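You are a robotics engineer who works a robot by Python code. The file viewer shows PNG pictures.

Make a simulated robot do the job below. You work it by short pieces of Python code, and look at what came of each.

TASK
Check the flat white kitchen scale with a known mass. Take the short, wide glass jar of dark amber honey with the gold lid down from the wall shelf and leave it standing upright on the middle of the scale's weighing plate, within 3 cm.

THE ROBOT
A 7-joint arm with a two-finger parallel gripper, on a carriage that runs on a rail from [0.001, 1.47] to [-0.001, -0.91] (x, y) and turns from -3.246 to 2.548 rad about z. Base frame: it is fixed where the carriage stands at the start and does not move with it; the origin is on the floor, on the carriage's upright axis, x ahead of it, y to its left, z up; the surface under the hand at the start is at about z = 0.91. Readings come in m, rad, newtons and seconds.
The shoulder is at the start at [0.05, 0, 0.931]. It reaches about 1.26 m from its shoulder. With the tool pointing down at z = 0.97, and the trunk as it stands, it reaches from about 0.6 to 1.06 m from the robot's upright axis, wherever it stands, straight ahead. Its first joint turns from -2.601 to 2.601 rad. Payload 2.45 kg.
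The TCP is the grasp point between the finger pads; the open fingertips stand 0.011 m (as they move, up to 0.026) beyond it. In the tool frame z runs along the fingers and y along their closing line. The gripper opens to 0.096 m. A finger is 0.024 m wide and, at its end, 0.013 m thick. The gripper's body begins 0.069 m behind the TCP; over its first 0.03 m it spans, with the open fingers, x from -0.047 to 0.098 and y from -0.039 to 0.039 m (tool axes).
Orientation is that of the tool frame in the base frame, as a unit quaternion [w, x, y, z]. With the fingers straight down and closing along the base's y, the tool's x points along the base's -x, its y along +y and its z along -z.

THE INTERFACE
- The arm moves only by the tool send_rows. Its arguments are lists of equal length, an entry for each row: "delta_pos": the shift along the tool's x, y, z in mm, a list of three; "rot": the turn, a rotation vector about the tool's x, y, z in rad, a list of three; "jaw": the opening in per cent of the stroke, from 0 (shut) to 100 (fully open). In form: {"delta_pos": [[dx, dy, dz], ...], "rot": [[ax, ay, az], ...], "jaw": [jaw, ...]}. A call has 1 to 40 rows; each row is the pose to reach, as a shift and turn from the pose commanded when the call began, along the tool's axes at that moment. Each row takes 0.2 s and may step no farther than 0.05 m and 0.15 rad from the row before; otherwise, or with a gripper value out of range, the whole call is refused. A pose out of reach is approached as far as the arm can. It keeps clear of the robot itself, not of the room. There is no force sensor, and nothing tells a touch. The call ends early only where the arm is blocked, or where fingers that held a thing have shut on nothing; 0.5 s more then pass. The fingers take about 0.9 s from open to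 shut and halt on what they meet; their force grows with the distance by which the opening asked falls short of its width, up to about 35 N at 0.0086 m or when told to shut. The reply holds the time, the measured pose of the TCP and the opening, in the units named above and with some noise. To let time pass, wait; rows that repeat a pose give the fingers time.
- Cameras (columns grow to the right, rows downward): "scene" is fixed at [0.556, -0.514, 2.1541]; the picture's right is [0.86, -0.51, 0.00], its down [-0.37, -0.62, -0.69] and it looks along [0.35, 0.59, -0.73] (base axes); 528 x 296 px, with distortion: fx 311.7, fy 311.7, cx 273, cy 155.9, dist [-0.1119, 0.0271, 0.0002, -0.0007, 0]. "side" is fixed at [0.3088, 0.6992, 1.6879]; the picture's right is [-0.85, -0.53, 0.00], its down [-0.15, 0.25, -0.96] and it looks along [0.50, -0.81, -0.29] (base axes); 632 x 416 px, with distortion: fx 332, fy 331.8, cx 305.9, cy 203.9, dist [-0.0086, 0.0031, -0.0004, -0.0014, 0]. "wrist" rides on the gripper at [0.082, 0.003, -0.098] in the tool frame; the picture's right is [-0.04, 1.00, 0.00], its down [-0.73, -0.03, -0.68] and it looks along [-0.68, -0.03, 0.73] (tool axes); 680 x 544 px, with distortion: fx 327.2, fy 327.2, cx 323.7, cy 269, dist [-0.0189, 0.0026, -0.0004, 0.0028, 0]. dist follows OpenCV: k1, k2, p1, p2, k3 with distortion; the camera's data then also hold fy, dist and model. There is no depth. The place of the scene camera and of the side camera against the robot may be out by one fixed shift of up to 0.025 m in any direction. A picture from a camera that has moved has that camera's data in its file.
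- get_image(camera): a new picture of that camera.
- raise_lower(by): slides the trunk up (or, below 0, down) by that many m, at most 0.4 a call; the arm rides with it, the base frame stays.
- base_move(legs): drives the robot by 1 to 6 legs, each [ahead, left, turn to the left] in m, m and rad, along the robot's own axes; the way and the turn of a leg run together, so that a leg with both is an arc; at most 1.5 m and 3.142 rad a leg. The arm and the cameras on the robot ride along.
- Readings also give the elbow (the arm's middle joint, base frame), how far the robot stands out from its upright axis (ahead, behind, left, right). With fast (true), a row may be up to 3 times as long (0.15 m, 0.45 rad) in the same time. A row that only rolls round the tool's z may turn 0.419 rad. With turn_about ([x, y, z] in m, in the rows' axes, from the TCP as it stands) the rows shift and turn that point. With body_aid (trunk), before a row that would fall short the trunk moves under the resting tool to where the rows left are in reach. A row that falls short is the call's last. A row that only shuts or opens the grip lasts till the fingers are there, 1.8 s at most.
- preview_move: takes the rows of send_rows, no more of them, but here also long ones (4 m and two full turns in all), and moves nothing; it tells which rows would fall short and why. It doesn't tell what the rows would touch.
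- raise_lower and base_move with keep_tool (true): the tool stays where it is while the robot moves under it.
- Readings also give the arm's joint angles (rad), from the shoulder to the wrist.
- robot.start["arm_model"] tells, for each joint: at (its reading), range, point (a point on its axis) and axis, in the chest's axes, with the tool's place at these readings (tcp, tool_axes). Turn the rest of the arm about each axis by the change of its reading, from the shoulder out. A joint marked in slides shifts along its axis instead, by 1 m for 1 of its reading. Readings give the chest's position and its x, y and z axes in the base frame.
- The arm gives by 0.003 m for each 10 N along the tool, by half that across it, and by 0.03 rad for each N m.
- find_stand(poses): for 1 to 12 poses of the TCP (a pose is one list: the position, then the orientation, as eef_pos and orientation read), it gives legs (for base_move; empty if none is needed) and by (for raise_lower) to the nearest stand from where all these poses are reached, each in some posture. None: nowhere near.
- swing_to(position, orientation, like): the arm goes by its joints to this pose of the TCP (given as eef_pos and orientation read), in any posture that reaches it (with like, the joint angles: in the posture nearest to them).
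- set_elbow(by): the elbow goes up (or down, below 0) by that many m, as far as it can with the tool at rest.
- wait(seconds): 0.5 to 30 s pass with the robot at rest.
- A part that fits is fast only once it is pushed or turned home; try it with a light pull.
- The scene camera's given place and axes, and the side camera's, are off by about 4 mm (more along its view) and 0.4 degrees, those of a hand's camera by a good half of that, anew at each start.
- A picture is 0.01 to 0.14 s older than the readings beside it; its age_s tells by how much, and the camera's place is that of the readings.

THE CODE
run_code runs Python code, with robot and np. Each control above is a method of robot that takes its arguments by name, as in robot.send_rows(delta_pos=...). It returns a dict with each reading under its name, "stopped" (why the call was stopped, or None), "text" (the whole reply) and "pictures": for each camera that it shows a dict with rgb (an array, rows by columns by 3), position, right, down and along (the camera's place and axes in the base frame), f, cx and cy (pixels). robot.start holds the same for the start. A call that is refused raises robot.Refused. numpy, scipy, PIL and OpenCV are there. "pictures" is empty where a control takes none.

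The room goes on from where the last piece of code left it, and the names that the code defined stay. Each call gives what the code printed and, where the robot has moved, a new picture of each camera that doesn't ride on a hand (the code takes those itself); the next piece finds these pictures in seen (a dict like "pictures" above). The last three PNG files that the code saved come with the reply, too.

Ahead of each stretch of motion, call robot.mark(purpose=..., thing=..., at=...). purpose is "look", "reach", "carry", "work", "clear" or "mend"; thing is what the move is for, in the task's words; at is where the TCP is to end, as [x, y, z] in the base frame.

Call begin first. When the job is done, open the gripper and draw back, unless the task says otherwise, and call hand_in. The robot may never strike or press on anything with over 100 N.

Request:
begin()

```text
The code runs in /workdir/runs/start0.
time: 0.0
eef_pos: [0.6471, -0.1236, 1.001]
orientation: [0.0, -0.001, 1.0, 0.0]
grip_width: 0.0958
joint angles: [0.204, 2.009, 0.103, 0.112, 0.0, -2.009, -0.204]
elbow: [0.5583, -0.1043, 1.1763]
trunk travel left (down, up): [-0.436, 0.274]
robot x, y, heading: [0.0028, -0.0016, -0.0]
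stands out: [0.695, 0.218, 1.68, 1.121]
chest position: [0.0006, 0.0009, 0.9313]
chest axes: [[1.0, 0.0, 0.0], [0.0, 1.0, 0.0], [0.0, 0.0, 1.0]]
at 0 s; pictures: scene, side
```

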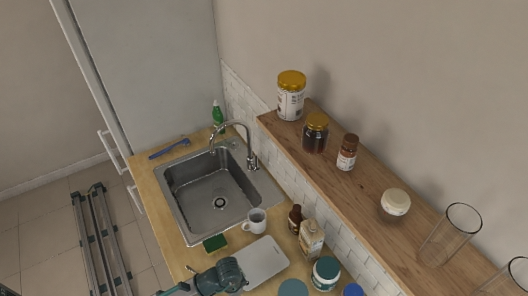

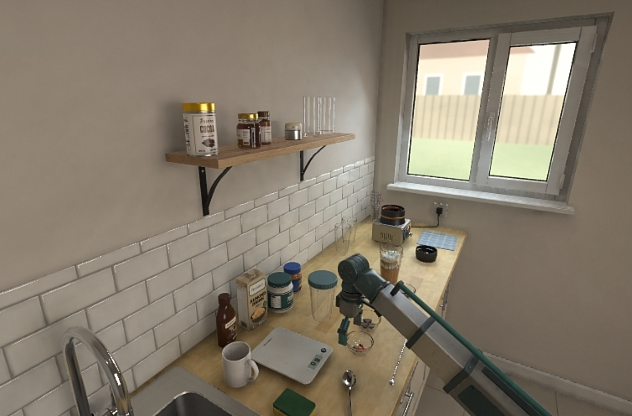

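```python
from PIL import Image
import cv2
s=robot.start
for k,v in s.items():
    if k!='pictures': print(k,':',v)
for c,p in s['pictures'].items():
    print(c,{k:v for k,v in p.items() if k!='rgb'})
def save(p,name,crop=None,sc=3):
    im=Image.fromarray(p['rgb'])
    if crop: im=im.crop(crop)
    im=im.resize((int(im.width*sc),int(im.height*sc)),Image.BICUBIC); im.save(name)
save(s['pictures']['scene'],'scene.png',None,3)
save(s['pictures']['side'],'side.png',None,2.5)
w=robot.get_image(camera='wrist')
print(w['text'])
save(w['pictures']['wrist'],'wrist.png',None,1.5)
```

```text
stopped : None
text : time: 0.0
eef_pos: [0.6471, -0.1236, 1.001]
orientation: [0.0, -0.001, 1.0, 0.0]
grip_width: 0.0958
joint angles: [0.204, 2.009, 0.103, 0.112, 0.0, -2.009, -0.204]
elbow: [0.5583, -0.1043, 1.1763]
trunk travel left (down, up): [-0.436, 0.274]
robot x, y, heading: [0.0028, -0.0016, -0.0]
stands out: [0.695, 0.218, 1.68, 1.121]
chest position: [0.0006, 0.0009, 0.9313]
chest axes: [[1.0, 0.0, 0.0], [0.0, 1.0, 0.0], [0.0, 0.0, 1.0]]
time : 0.0
eef_pos : [0.6471, -0.1236, 1.001]
orientation : [0.0, -0.001, 1.0, 0.0]
grip_width : 0.0958
joint angles : [0.204, 2.009, 0.103, 0.112, 0.0, -2.009, -0.204]
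elbow : [0.5583, -0.1043, 1.1763]
trunk travel left (down, up) : [-0.436, 0.274]
robot x, y, heading : [0.0028, -0.0016, -0.0]
stands out : [0.695, 0.218, 1.68, 1.121]
chest position : [0.0006, 0.0009, 0.9313]
chest axes : [[1.0, 0.0, 0.0], [0.0, 1.0, 0.0], [0.0, 0.0, 1.0]]
arm_model : {'at': [0.2042, 2.00818, 0.10228, 0.11153, 0.0, -2.00818, -0.2042], 'range': [[-2.56563, 2.56563], [0.66323, 2.40855], [0.0, 0.29671], [0.0, 0.29671], [-2.86234, 2.86234], [-2.00713, 2.00713], [-3.00197, 3.00197]], 'point': [[0.05, 0.0, -0.13], [0.05, 0.0, 0.0], [0.4424, -0.0813, 0.1874], [0.5591, -0.1054, 0.2431], [0.5591, -0.1054, 0.2431], [0.6478, -0.1238, 0.2855], [0.6478, -0.1238, 0.2205]], 'axis': [[0.0, 0.0, -1.0], [-0.2028, -0.9792, 0.0], [0.887, -0.1837, 0.4236], [0.887, -0.1837, 0.4236], [0.887, -0.1837, 0.4236], [-0.2028, -0.9792, 0.0001], [0.0, -0.0001, -1.0]], 'slides': [False, False, True, True, False, False, False], 'tcp': [0.6478, -0.1238, 0.0689], 'tool_axes': [[-1.0, 0.0, 0.0], [0.0, 1.0, -0.0001], [0.0, -0.0001, -1.0]]}
scene {'position': array([ 0.556 , -0.514 ,  2.1541]), 'right': array([ 0.8572, -0.5149,  0.    ]), 'down': array([-0.3738, -0.6224, -0.6877]), 'along': array([ 0.3541,  0.5895, -0.726 ]), 'f': 311.7, 'cx': 273.0, 'cy': 155.9, 'fy': 311.7, 'dist': array([-0.1119,  0.0271,  0.0002, -0.0007,  0.    ]), 'model': 'radial', 'age_s': 0.052}
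wrist {'position': array([ 0.5664, -0.1201,  1.099 ]), 'right': array([0.0383, 0.9993, 0.0025]), 'down': array([ 0.7335, -0.0298,  0.6789]), 'along': array([ 0.6786, -0.0242, -0.7342]), 'f': 327.2, 'cx': 323.7, 'cy': 269.0, 'fy': 327.2, 'dist': array([-0.0189,  0.0026, -0.0004,  0.0028,  0.    ]), 'model': 'radial', 'age_s': 0.028}
side {'position': array([0.3088, 0.6992, 1.6879]), 'right': array([-0.8506, -0.5258,  0.    ]), 'down': array([-0.1546,  0.2501, -0.9558]), 'along': array([ 0.5025, -0.813 , -0.2941]), 'f': 332.0, 'cx': 305.9, 'cy': 203.9, 'fy': 331.8, 'dist': array([-0.0086,  0.0031, -0.0004, -0.0014,  0.    ]), 'model': 'radial', 'age_s': 0.037}
taken
at 0 s; pictures: scene.png, side.png, wrist.png
```

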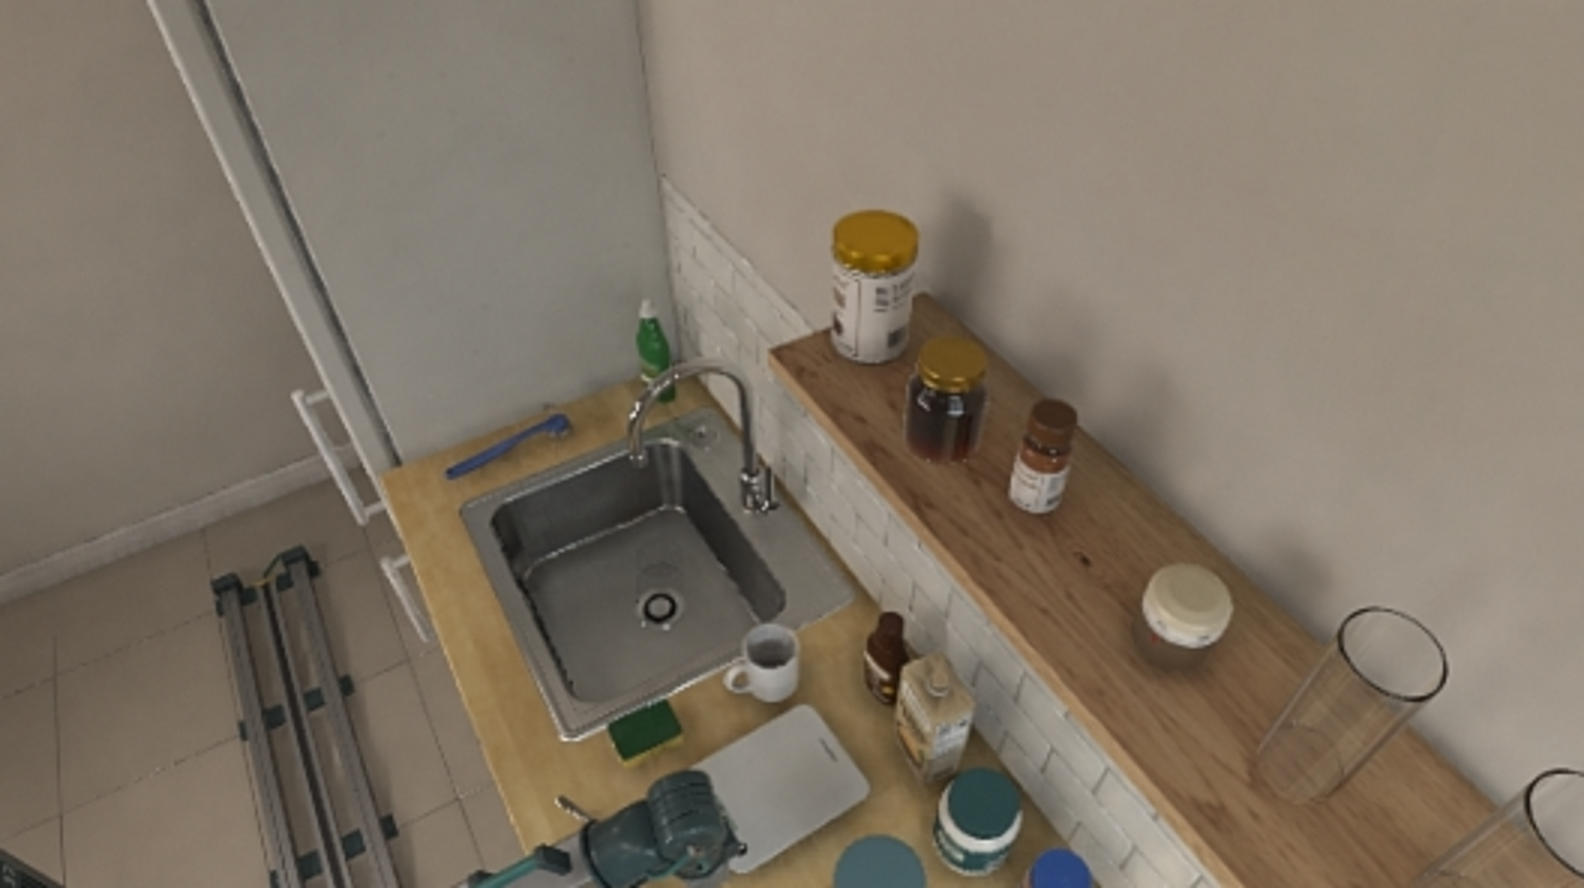

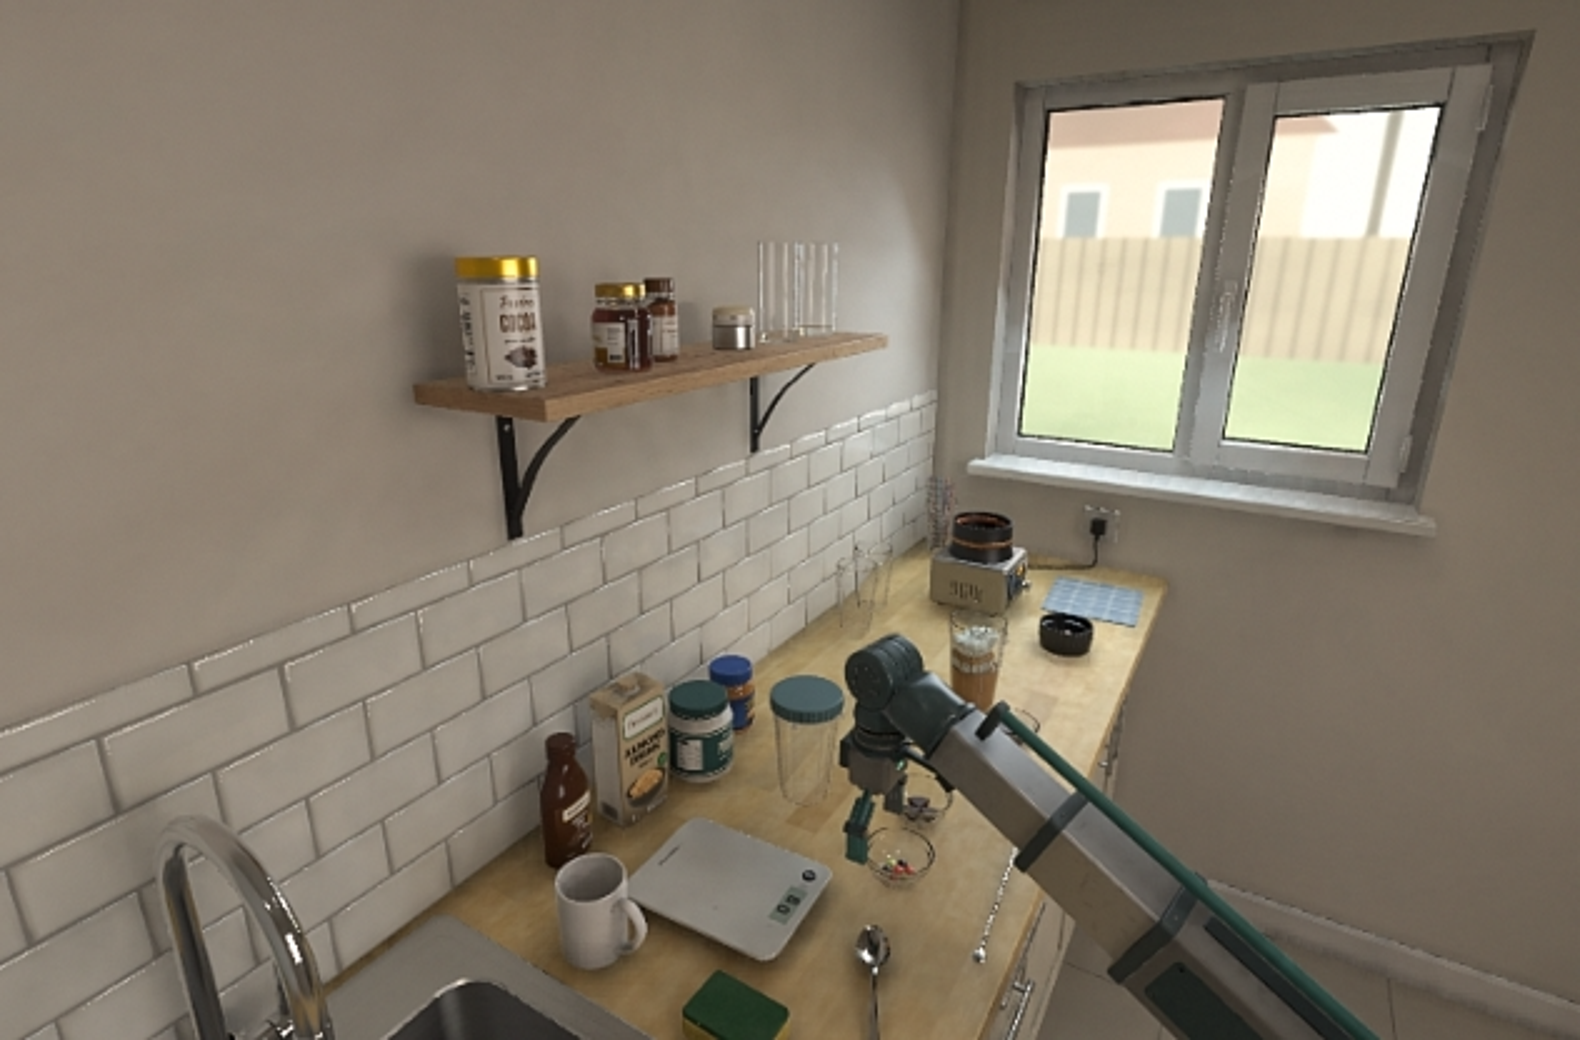

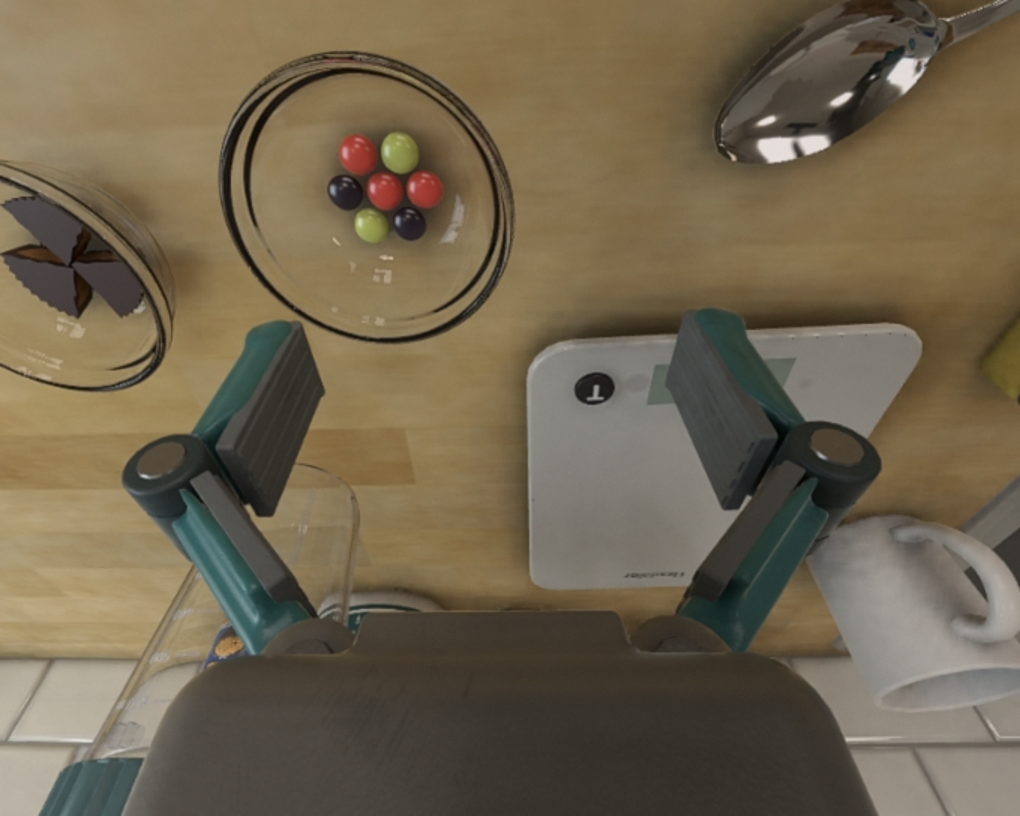

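```python
P0=dict(s['pictures']); P0['wrist']=w['pictures']['wrist']
def K(p): return np.array([[p['f'],0,p['cx']],[0,p.get('fy',p['f']),p['cy']],[0,0,1.]])
def Rm(p): return np.array([p['right'],p['down'],p['along']])
def ray(p,u,v):
    x=cv2.undistortPoints(np.array([[[u,v]]],float),K(p),np.array(p['dist'],float))[0,0]
    d=Rm(p).T@np.array([x[0],x[1],1]); return np.array(p['position'],float),d/np.linalg.norm(d)
def proj(p,X):
    X=np.atleast_2d(np.array(X,float)); c=(X-p['position'])@Rm(p).T
    return cv2.projectPoints(c,np.zeros(3),np.zeros(3),K(p),np.array(p['dist'],float))[0][:,0]
def onz(p,u,v,z):
    o,d=ray(p,u,v); return o+d*(z-o[2])/d[2]
def tri(*obs):
    A=np.zeros((3,3));b=np.zeros(3);rs=[]
    for p,u,v in obs:
        o,d=ray(p,u,v);M=np.eye(3)-np.outer(d,d);A+=M;b+=M@o;rs.append((o,M))
    X=np.linalg.solve(A,b); return X,[round(float(np.linalg.norm(M@(X-o))),4) for o,M in rs]
from PIL import ImageDraw
def crop(p,name,box,sc=8,pts=None,step=10):
    im=Image.fromarray(p['rgb'].astype(np.uint8)).crop(box); im=im.resize((im.width*sc,im.height*sc),Image.BICUBIC)
    d=ImageDraw.Draw(im)
    for x in range(-(-box[0]//step)*step,box[2],step):
        X=(x-box[0]+.5)*sc; d.line([(X,0),(X,8)],fill=(255,255,0)); d.text((X+2,8),str(x),fill=(255,255,0))
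    for y in range(-(-box[1]//step)*step,box[3],step):
        Y=(y-box[1]+.5)*sc; d.line([(0,Y),(8,Y)],fill=(255,255,0)); d.text((10,Y-5),str(y),fill=(255,255,0))
    if pts is not None:
        for u,v in pts:
            X=(u-box[0]+.5)*sc;Y=(v-box[1]+.5)*sc; d.ellipse([X-1.5,Y-1.5,X+1.5,Y+1.5],fill=(0,255,0))
    im.save(name)
def avg(cam,n=8):
    ps=[robot.get_image(camera=cam)['pictures'][cam] for i in range(n)]
    p=dict(ps[-1]); p['rgb']=np.mean([q['rgb'].astype(float) for q in ps],0).round().astype(np.uint8); return p
A_sc=avg('scene');A_sd=avg('side')
crop(A_sc,'a.png',(250,60,370,180),8)
crop(A_sd,'b.png',(160,90,290,180),8)
crop(A_sd,'c.png',(210,290,390,400),6)
```

```text
at 0 s; pictures: a.png, b.png, c.png
```

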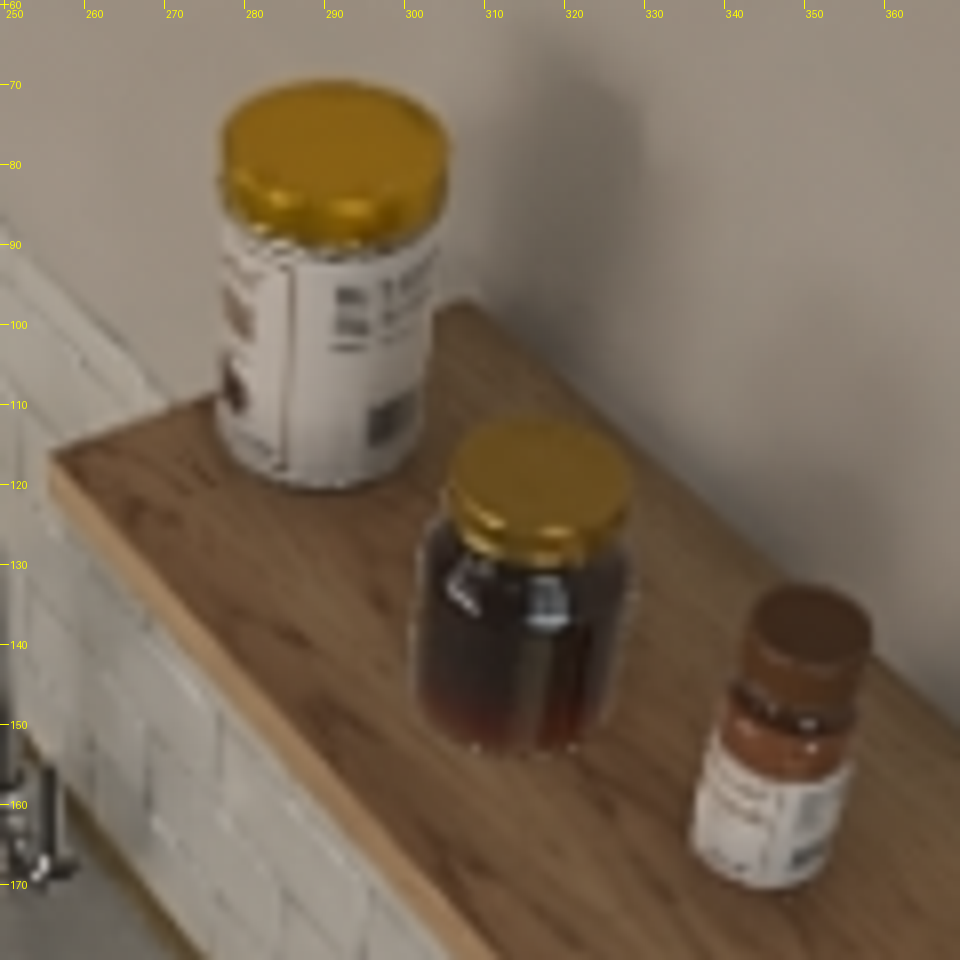

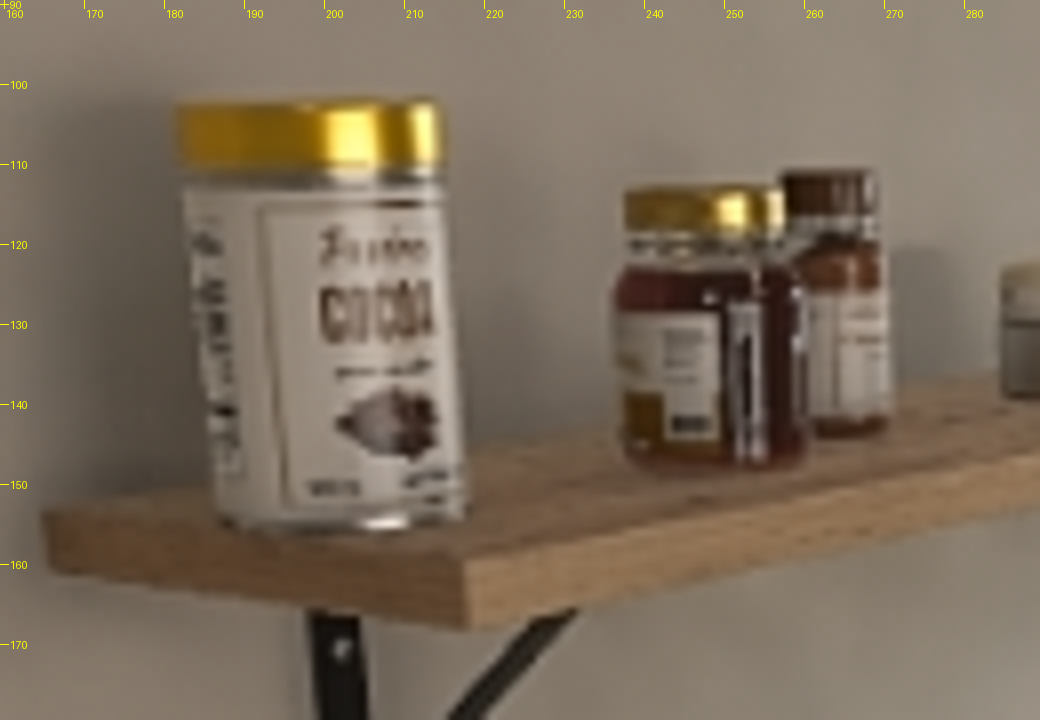

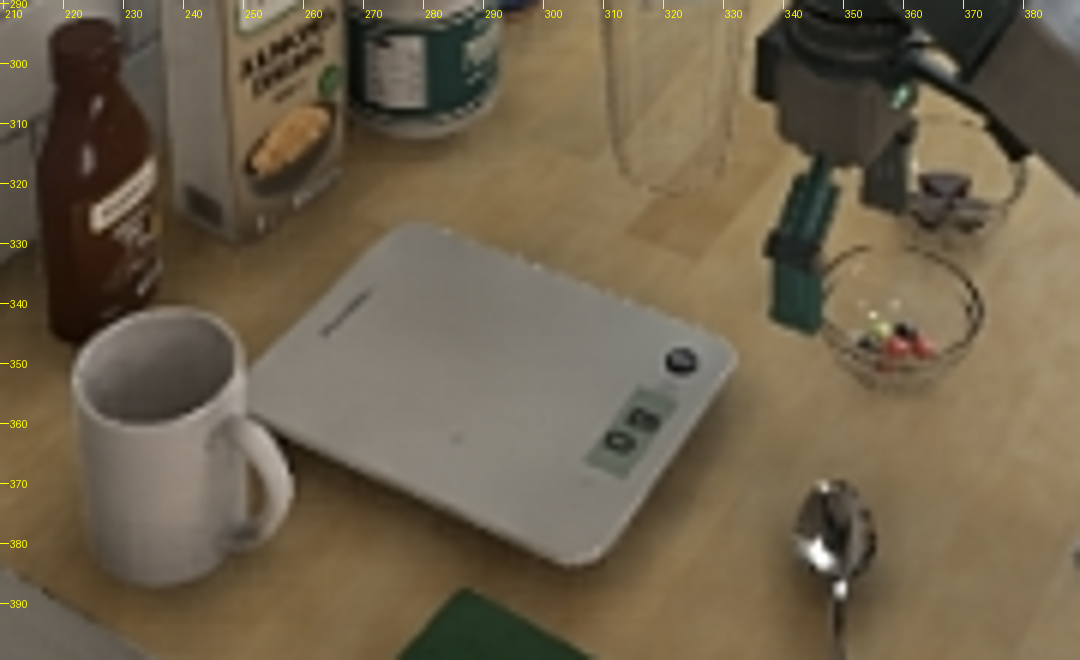

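```python
np.set_printoptions(precision=4,suppress=True)
sc,sd=A_sc,A_sd
A_w=avg('wrist'); wr=A_w
print('lid top honey',tri((sc,317.2,118.7),(sd,247.6,113.0)))
print('lid top cocoa',tri((sc,291.5,77.2),(sd,198.2,102.3)))
print('spice top',tri((sc,351,137.5),(sd,263.2,111)))
print('shelf front corner',tri((sc,255.8,116.4),(sd,217.7,159.5)))
print('shelf back corner',tri((sc,308,96.6),(sd,164.8,153.5)))
crop(A_sc,'a.png',(170,195,370,296),6)
crop(A_w,'b.png',(330,190,680,480),3,step=20)
crop(A_w,'c.png',(200,60,320,180),6)
```

```text
lid top honey (array([ 0.965 , -0.0508,  1.6543]), [0.004, 0.004])
lid top cocoa (array([0.9881, 0.1047, 1.6834]), [0.004, 0.004])
spice top (array([ 0.9891, -0.1511,  1.6579]), [0.0033, 0.0033])
shelf front corner (array([0.8922, 0.1449, 1.5549]), [0.0041, 0.0041])
shelf back corner (array([1.0869, 0.1465, 1.5544]), [0.0033, 0.0033])
at 0 s; pictures: a.png, b.png, c.png
```

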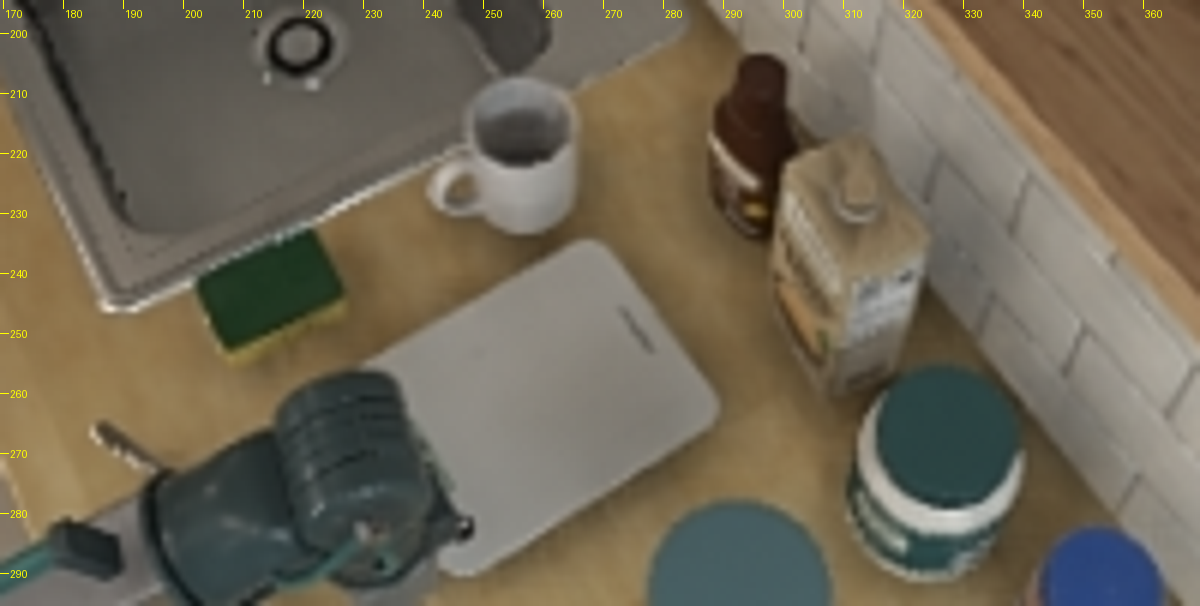

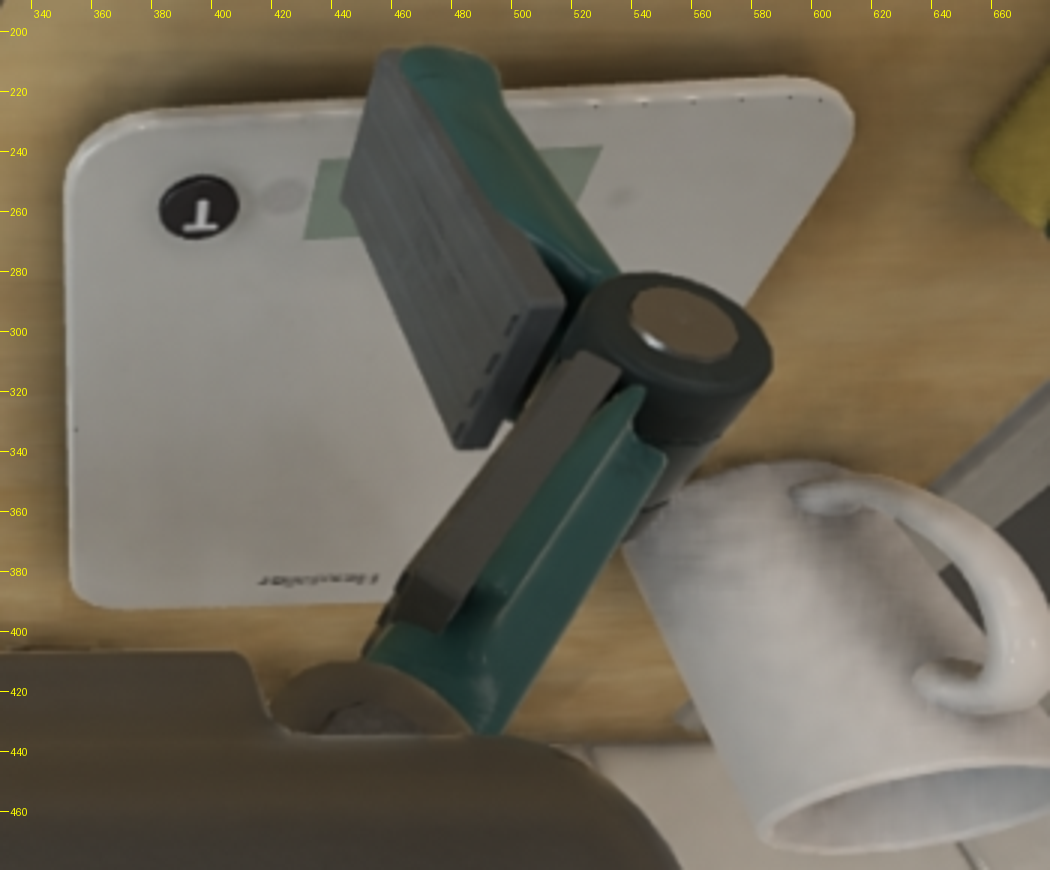

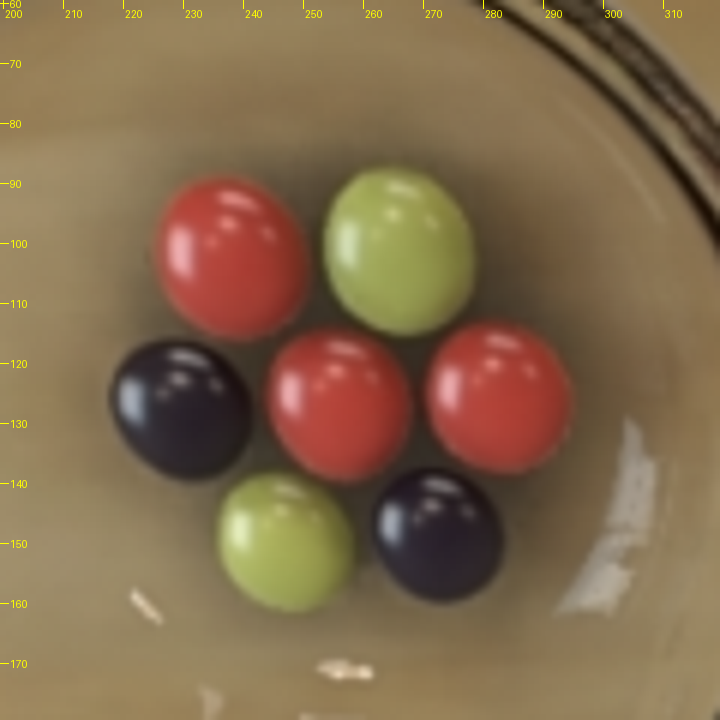

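```python
print('T',tri((wr,396,258.5),(sd,322.8,349.5)))
print('logo w-sd',tri((wr,436,383),(sd,267,341.6)))
print('logo w-sc',tri((wr,436,383),(sc,275.5,249.6)))
print('logo sd-sc',tri((sd,267,341.6),(sc,275.5,249.6)))
print('disp',tri((wr,431,269.5),(sd,316.5,353.8)),tri((wr,436,242.5),(sd,322.5,356.5)),tri((wr,530,238.5),(sd,313,369.5)))
for z in (0.92,0.93,0.94):
    print(z)
    print(' wrist',[onz(wr,u,v,z)[:2] for u,v in [(349.5,227.5),(353.5,393),(630,214),(396,258.5),(436,383)]])
    print(' side',[onz(sd,u,v,z)[:2] for u,v in [(334.5,347.5),(277,325),(306,386),(246,357),(322.8,349.5),(267,341.6)]])
    print(' scene',[onz(sc,u,v,z)[:2] for u,v in [(245,292.5),(291,263.5),(268,232.5),(275.5,249.6)]])
tcp=np.array(s['eef_pos'])
pts=[tcp+[dx,dy,-0.011] for dx in(-.012,.012) for dy in (0.048,0.061,-0.048,-0.061)]+[[0.6478,-0.1238,0.2855+0.9313]]
crop(sd,'a.png',(320,245,420,360),9,pts=proj(sd,pts))
crop(sc,'b.png',(180,240,280,296),9,pts=proj(sc,pts))
```

```text
T (array([ 0.7215, -0.0753,  0.9272]), [0.0032, 0.0032])
logo w-sd (array([ 0.8996, -0.0124,  0.9262]), [0.0015, 0.0015])
logo w-sc (array([ 0.878 , -0.0093,  0.9389]), [0.0097, 0.0097])
logo sd-sc (array([0.8819, 0.002 , 0.9432]), [0.0053, 0.0053])
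disp (array([ 0.7306, -0.0491,  0.9276]), [0.0016, 0.0016]) (array([ 0.7084, -0.0496,  0.9263]), [0.0027, 0.0027]) (array([0.7064, 0.0122, 0.9273]), [0.0025, 0.0025])
0.92
 wrist [array([ 0.6949, -0.1074]), array([ 0.9277, -0.0993]), array([0.6912, 0.075 ]), array([ 0.7236, -0.0733]), array([ 0.9085, -0.0087])]
 side [array([ 0.7008, -0.1135]), array([ 0.9294, -0.1074]), array([0.699 , 0.0666]), array([0.9186, 0.0706]), array([ 0.7289, -0.0854]), array([ 0.9061, -0.0199])]
 scene [array([ 0.6849, -0.0869]), array([ 0.9052, -0.078 ]), array([0.8973, 0.0972]), array([0.8829, 0.0092])]
0.93
 wrist [array([ 0.6877, -0.1081]), array([ 0.9076, -0.1005]), array([0.6842, 0.0641]), array([ 0.7148, -0.0759]), array([ 0.8894, -0.015 ])]
 side [array([ 0.6957, -0.1029]), array([ 0.9213, -0.0969]), array([0.6939, 0.0748]), array([0.9106, 0.0788]), array([ 0.7234, -0.0751]), array([ 0.8983, -0.0105])]
 scene [array([ 0.6839, -0.0904]), array([ 0.9024, -0.0815]), array([0.8945, 0.0923]), array([0.8802, 0.005 ])]
0.94
 wrist [array([ 0.6805, -0.1088]), array([ 0.8874, -0.1016]), array([0.6773, 0.0532]), array([ 0.7061, -0.0786]), array([ 0.8703, -0.0212])]
 side [array([ 0.6906, -0.0923]), array([ 0.9132, -0.0864]), array([0.6888, 0.0831]), array([0.9027, 0.087 ]), array([ 0.718 , -0.0649]), array([ 0.8905, -0.0011])]
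 scene [array([ 0.6828, -0.0938]), array([ 0.8996, -0.0851]), array([0.8918, 0.0873]), array([0.8776, 0.0007])]
at 0 s; pictures: a.png, b.png
```

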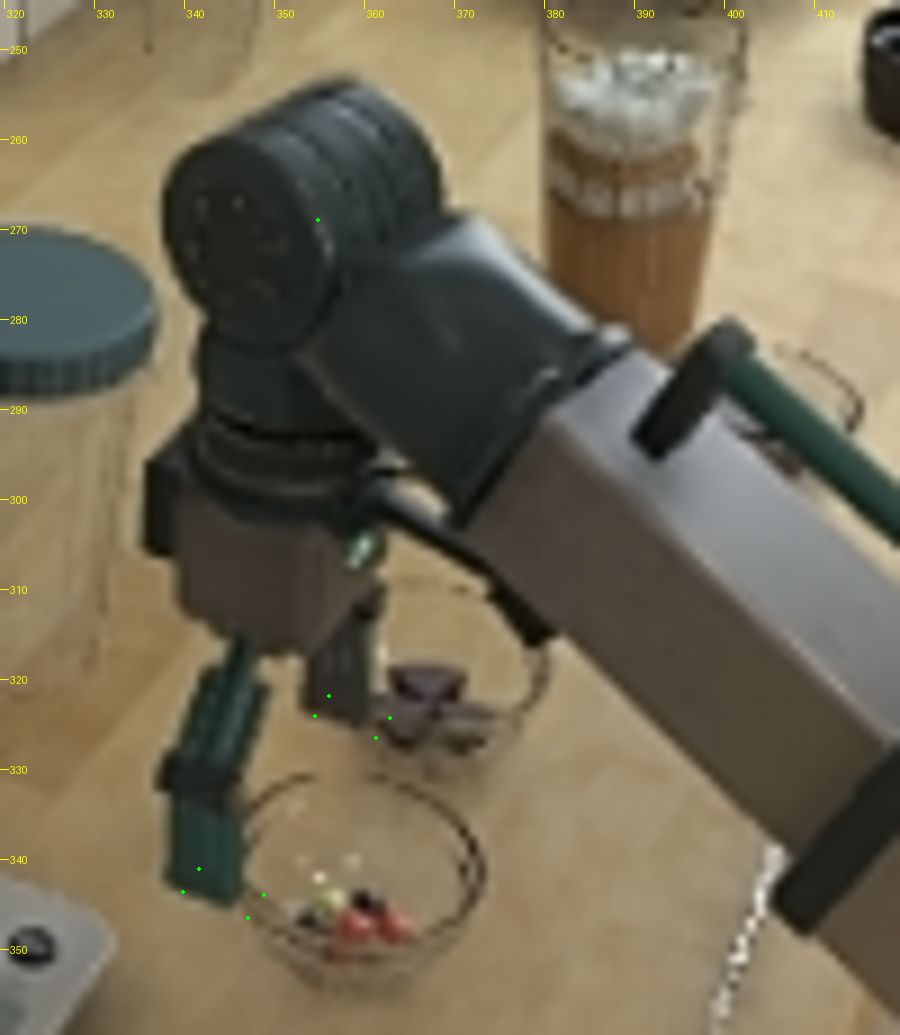

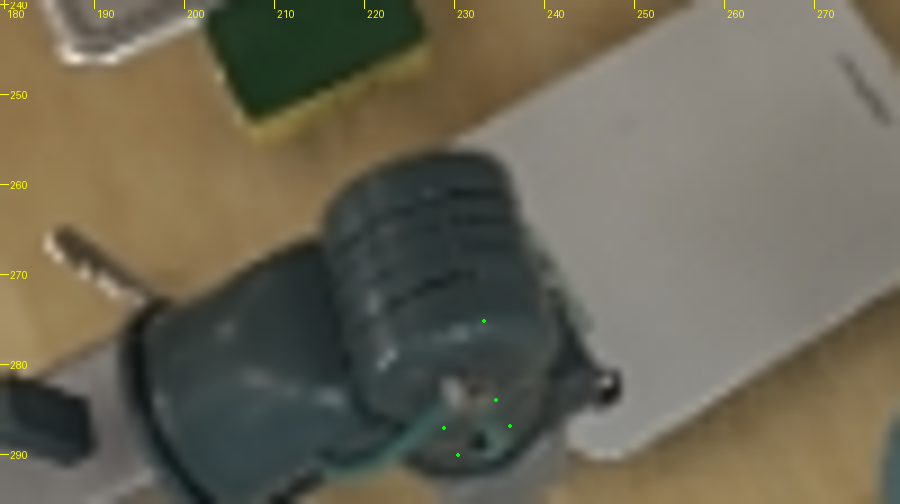

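```python
from scipy.spatial.transform import Rotation as Rot, Slerp
def q2R(q): return Rot.from_quat([q[1],q[2],q[3],q[0]])
def R2q(R): q=R.as_quat(); return [q[3],q[0],q[1],q[2]]
def toolR(p_deg,yaw=0):
    p=np.radians(p_deg); z=np.array([np.cos(p),0,-np.sin(p)]); y=np.array([0,1.,0]); x=np.cross(y,z)
    return Rot.from_euler('z',yaw,degrees=True)*Rot.from_matrix(np.c_[x,y,z])
def mkrows(p0,R0,Ps,Rs,jaws):
    return dict(delta_pos=[(R0.inv().apply(np.array(P)-p0)*1000).round(2).tolist() for P in Ps],
                rot=[(R0.inv()*R).as_rotvec().round(5).tolist() for R in Rs],jaw=[float(j) for j in jaws])
def ease(n,a=0.3):
    t=np.linspace(0,1,2001); v=np.minimum(1,np.minimum(t,1-t)/a); v=np.sin(v*np.pi/2); c=np.cumsum(v); c=(c-c[0])/(c[-1]-c[0])
    return np.interp(np.arange(1,n+1)/n,t,c)
RG=toolR(45); qG=R2q(RG)
print(robot.find_stand(poses=[[0.83,-0.055,1.63]+qG,[0.97,-0.055,1.61]+qG,[0.97,-0.055,1.64]+qG,[0.78,-0.05,1.63]+qG,[0.81,-0.018,0.98]+qG])['text'])
def cyl(c,r,z,n=24): a=np.linspace(0,2*np.pi,n,endpoint=False); return np.c_[c[0]+r*np.cos(a),c[1]+r*np.sin(a),np.full(n,z)]
c=(0.965,-0.0508)
pts=np.vstack([cyl(c,.029,1.654),cyl(c,.035,1.625),cyl(c,.035,1.556)])
crop(sc,'a.png',(290,100,345,165),14,pts=proj(sc,pts))
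crop(sd,'b.png',(225,100,280,160),14,pts=proj(sd,pts))
print('mug rim',tri((sc,256.3,214.7),(sd,235.7,351)))
print('shaker lid',tri((sc,292.7,291.5),(sd,322.5,277)))
print('carton cap',tri((sc,312.5,224),(sd,251,272)))
```

```text
legs: None
by: None
mug rim (array([0.8743, 0.15  , 1.0197]), [0.0043, 0.0043])
shaker lid (array([ 0.8086, -0.2255,  1.0924]), [0.0021, 0.0021])
carton cap (array([ 0.9999, -0.0638,  1.1333]), [0.0002, 0.0002])
at 0 s; pictures: scene, side, a.png, b.png
```

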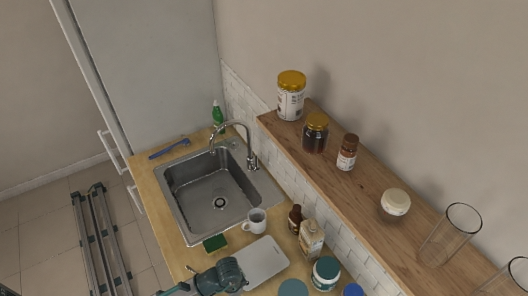

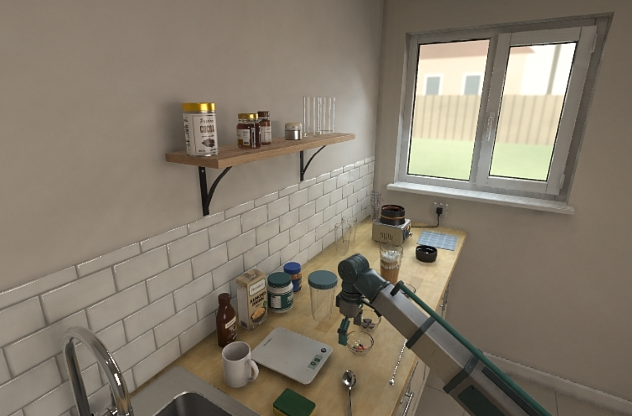

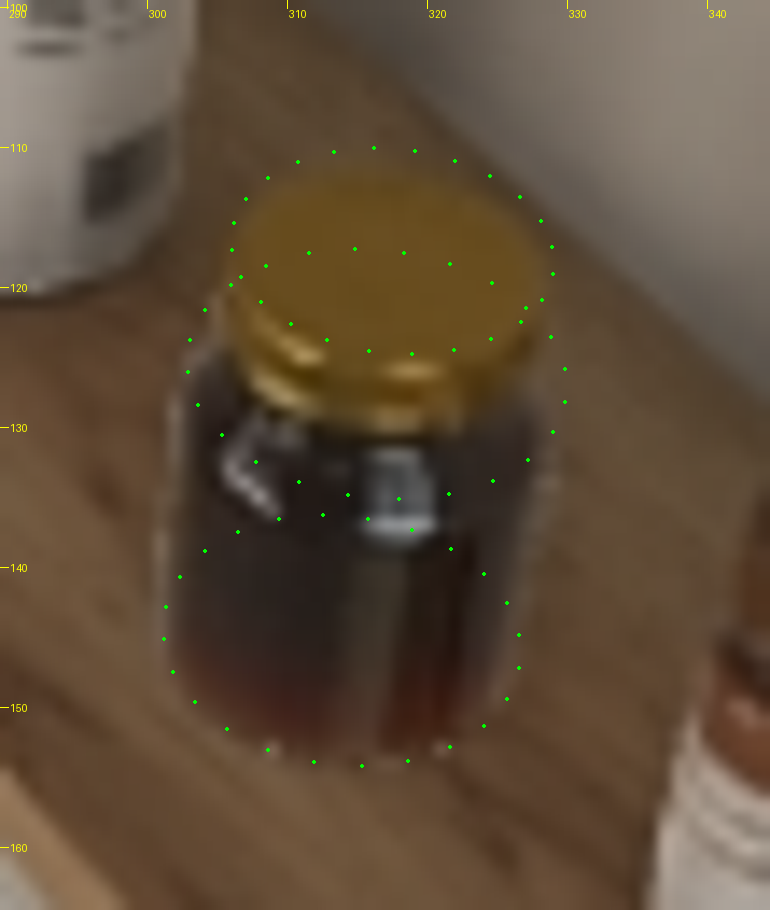

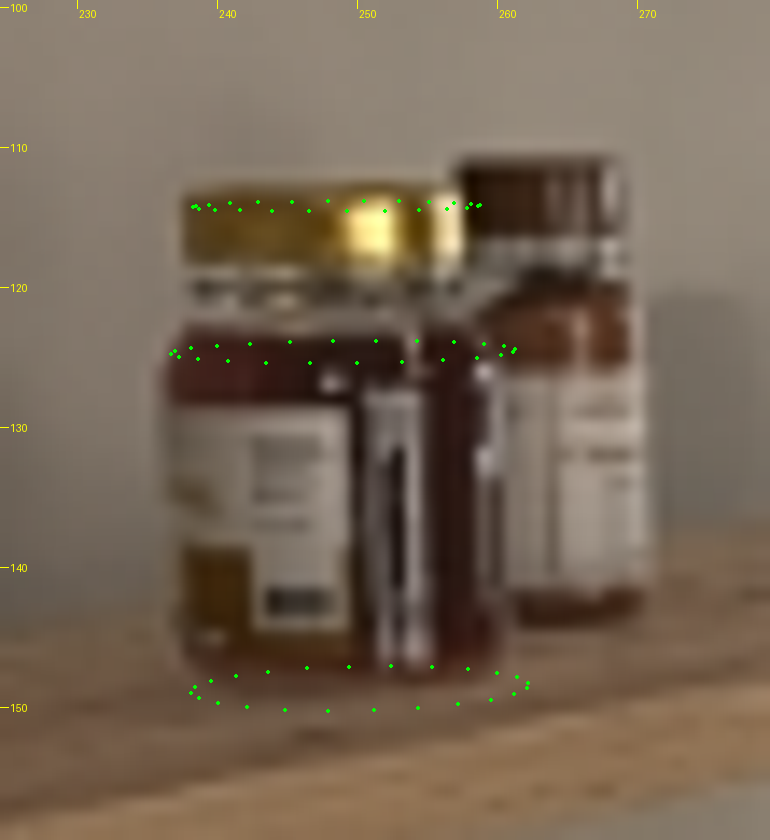

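```python
for pd in (45,40,35):
    q=R2q(toolR(pd))
    for P in ([0.83,-0.055,1.63],[0.97,-0.055,1.61],[0.97,-0.055,1.64],[0.78,-0.05,1.63],[0.81,-0.018,0.98]):
        r=robot.find_stand(poses=[P+q]); print(pd,P,r['legs'],r['by'])
```

```text
45 [0.83, -0.055, 1.63] [] 0.2
45 [0.97, -0.055, 1.61] None None
45 [0.97, -0.055, 1.64] None None
45 [0.78, -0.05, 1.63] [[0.0001, 0.0741, 0.0]] 0.2
45 [0.81, -0.018, 0.98] [] 0.0
40 [0.83, -0.055, 1.63] [] 0.2
40 [0.97, -0.055, 1.61] [] 0.2
40 [0.97, -0.055, 1.64] None None
40 [0.78, -0.05, 1.63] [[0.0001, 0.0741, 0.0]] 0.2
40 [0.81, -0.018, 0.98] [] 0.0
35 [0.83, -0.055, 1.63] [] 0.2
35 [0.97, -0.055, 1.61] [] 0.2
35 [0.97, -0.055, 1.64] [] 0.2
35 [0.78, -0.05, 1.63] [[0.0, 0.0, 0.262]] 0.2
35 [0.81, -0.018, 0.98] [] 0.0
at 0 s; pictures: scene, side
```

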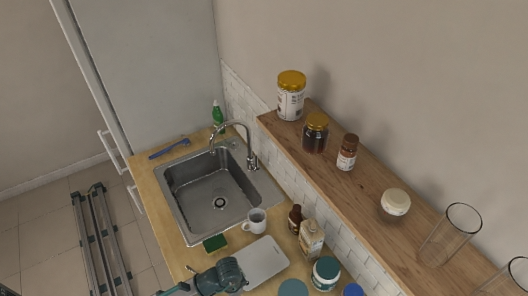

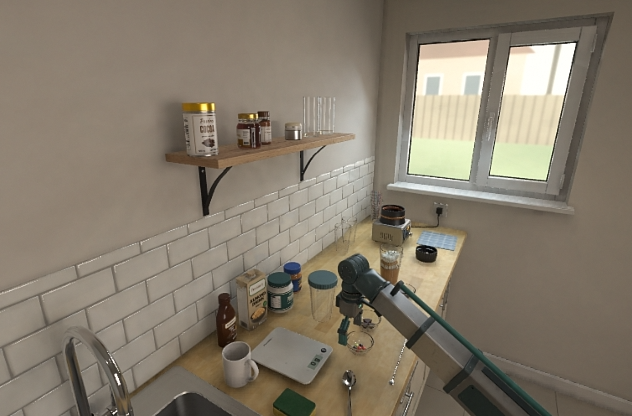

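```python
robot.mark(purpose='reach',thing='honey jar with the gold lid',at=[0.968,-0.055,1.61])
r=robot.raise_lower(by=0.265); print(r['text'])
p0=np.array(r['eef_pos']); R0=q2R(r['orientation'])
for pd in (45,42):
    R=toolR(pd)
    Ps=[[0.84,-0.055,1.625],[0.975,-0.055,1.61],[0.975,-0.055,1.635],[0.79,-0.05,1.63],[0.79,-0.03,1.4],[0.81,-0.018,0.98]]
    print(pd,robot.preview_move(**mkrows(p0,R0,Ps,[R]*6,[100]*6))['text'])
```

```text
time: 3.9
eef_pos: [0.6478, -0.1236, 1.2645]
orientation: [0.0, -0.001, 1.0, 0.0]
grip_width: 0.0958
joint angles: [0.204, 2.009, 0.103, 0.112, 0.0, -2.007, -0.204]
elbow: [0.5558, -0.1063, 1.4376]
trunk travel left (down, up): [-0.701, 0.009]
robot x, y, heading: [0.0028, -0.0016, -0.0]
stands out: [0.695, 0.219, 1.68, 1.121]
chest position: [-0.0001, -0.0001, 1.197]
chest axes: [[1.0, 0.0, 0.0], [0.0, 1.0, 0.0], [0.0, 0.0, 1.0]]
45 every row is in reach
42 every row is in reach
at 4 s; pictures: scene, side
```

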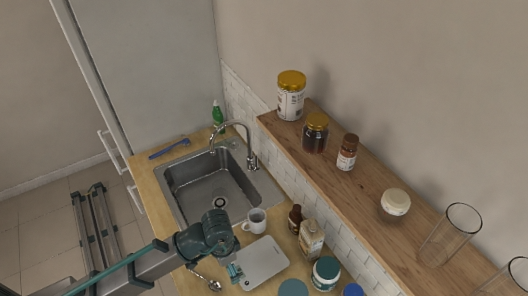

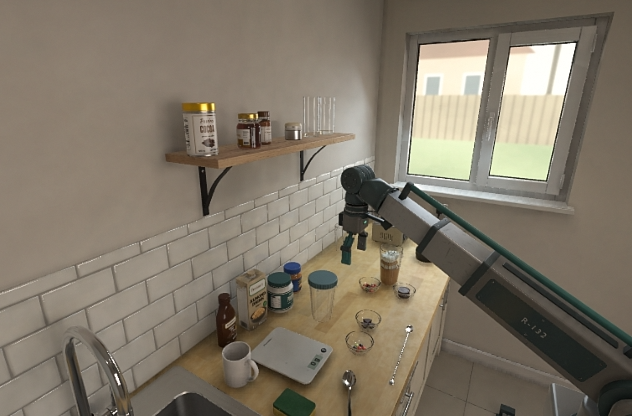

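```python
W1=avg('wrist'); S1=avg('scene'); D1=avg('side')
save(W1,'a.png',None,1.5)
Pc=p0.copy(); Rc=R0
def go(Ps,Rs,jaws,check=True):
    global Pc,Rc
    rows=mkrows(Pc,Rc,Ps,Rs,jaws)
    if check:
        t=robot.preview_move(**rows)['text']
        if 'every row is in reach' not in t: print('NOT MOVED',t); return None
    r=robot.send_rows(**rows)
    if r['stopped'] is None: Pc=np.array(Ps[-1],float); Rc=Rs[-1]
    else: Pc=np.array(r['eef_pos']); Rc=q2R(r['orientation'])
    print(r['stopped']); print(r['text']); return r
def bez(C,n,a=0.3):
    C=np.array(C,float); t=np.linspace(0,1,1001)[:,None]
    from math import comb
    m=len(C)-1; B=sum(comb(m,i)*t**i*(1-t)**(m-i)*C[i] for i in range(m+1))
    L=np.r_[0,np.cumsum(np.linalg.norm(np.diff(B,axis=0),axis=1))]
    e=ease(n,a)*L[-1]
    return np.c_[[np.interp(e,L,B[:,k]) for k in range(3)]].T
n=14
pre=np.array([0.86,-0.056,1.618])
Ps=bez([Pc,[0.70,-0.10,1.42],[0.75,-0.058,1.60],pre],n)
sl=Slerp([0,1],Rot.concatenate([Rc,RG])); Rs=[sl(min(1,e/0.85)) for e in ease(n)]
print(Ps)
r=go(Ps,Rs,[100]*n)
if r:
    W2=avg('wrist'); save(W2,'b.png',None,2); print({k:v for k,v in W2.items() if k!='rgb'})
```

```text
[[ 0.6501 -0.1225  1.2714]
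 [ 0.6567 -0.1194  1.2912]
 [ 0.6665 -0.1144  1.321 ]
 [ 0.6785 -0.1082  1.3567]
 [ 0.6914 -0.1013  1.3937]
 [ 0.7051 -0.0943  1.4303]
 [ 0.72   -0.0871  1.4664]
 [ 0.7367 -0.0799  1.5017]
 [ 0.756  -0.0728  1.5357]
 [ 0.7791 -0.0661  1.5674]
 [ 0.8061 -0.0606  1.5936]
 [ 0.833  -0.0574  1.6099]
 [ 0.8528 -0.0562  1.6166]
 [ 0.86   -0.056   1.618 ]]
None
time: 7.0
eef_pos: [0.8597, -0.0565, 1.6181]
orientation: [0.38, 0.002, 0.925, 0.0]
grip_width: 0.0958
joint angles: [0.086, 2.29, 0.204, 0.213, 0.059, -1.51, -0.061]
elbow: [0.6327, -0.0486, 1.7045]
joints allow a turn about the tool's z of: [2.967, -2.793]
trunk travel left (down, up): [-0.701, 0.009]
robot x, y, heading: [0.0028, -0.0016, -0.0]
stands out: [0.876, 0.218, 1.68, 1.121]
chest position: [-0.0, -0.0001, 1.197]
chest axes: [[1.0, 0.0, -0.0001], [0.0, 1.0, 0.0], [0.0001, 0.0, 1.0]]
{'position': array([ 0.7344, -0.0534,  1.6299]), 'right': array([0.0328, 0.999 , 0.0302]), 'down': array([ 0.0425, -0.0316,  0.9986]), 'along': array([ 0.9985, -0.0315, -0.0435]), 'f': 327.2, 'cx': 323.7, 'cy': 269.0, 'fy': 327.2, 'dist': array([-0.0189,  0.0026, -0.0004,  0.0028,  0.    ]), 'model': 'radial', 'age_s': 0.05}
at 7 s; pictures: scene, side, a.png, b.png
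```

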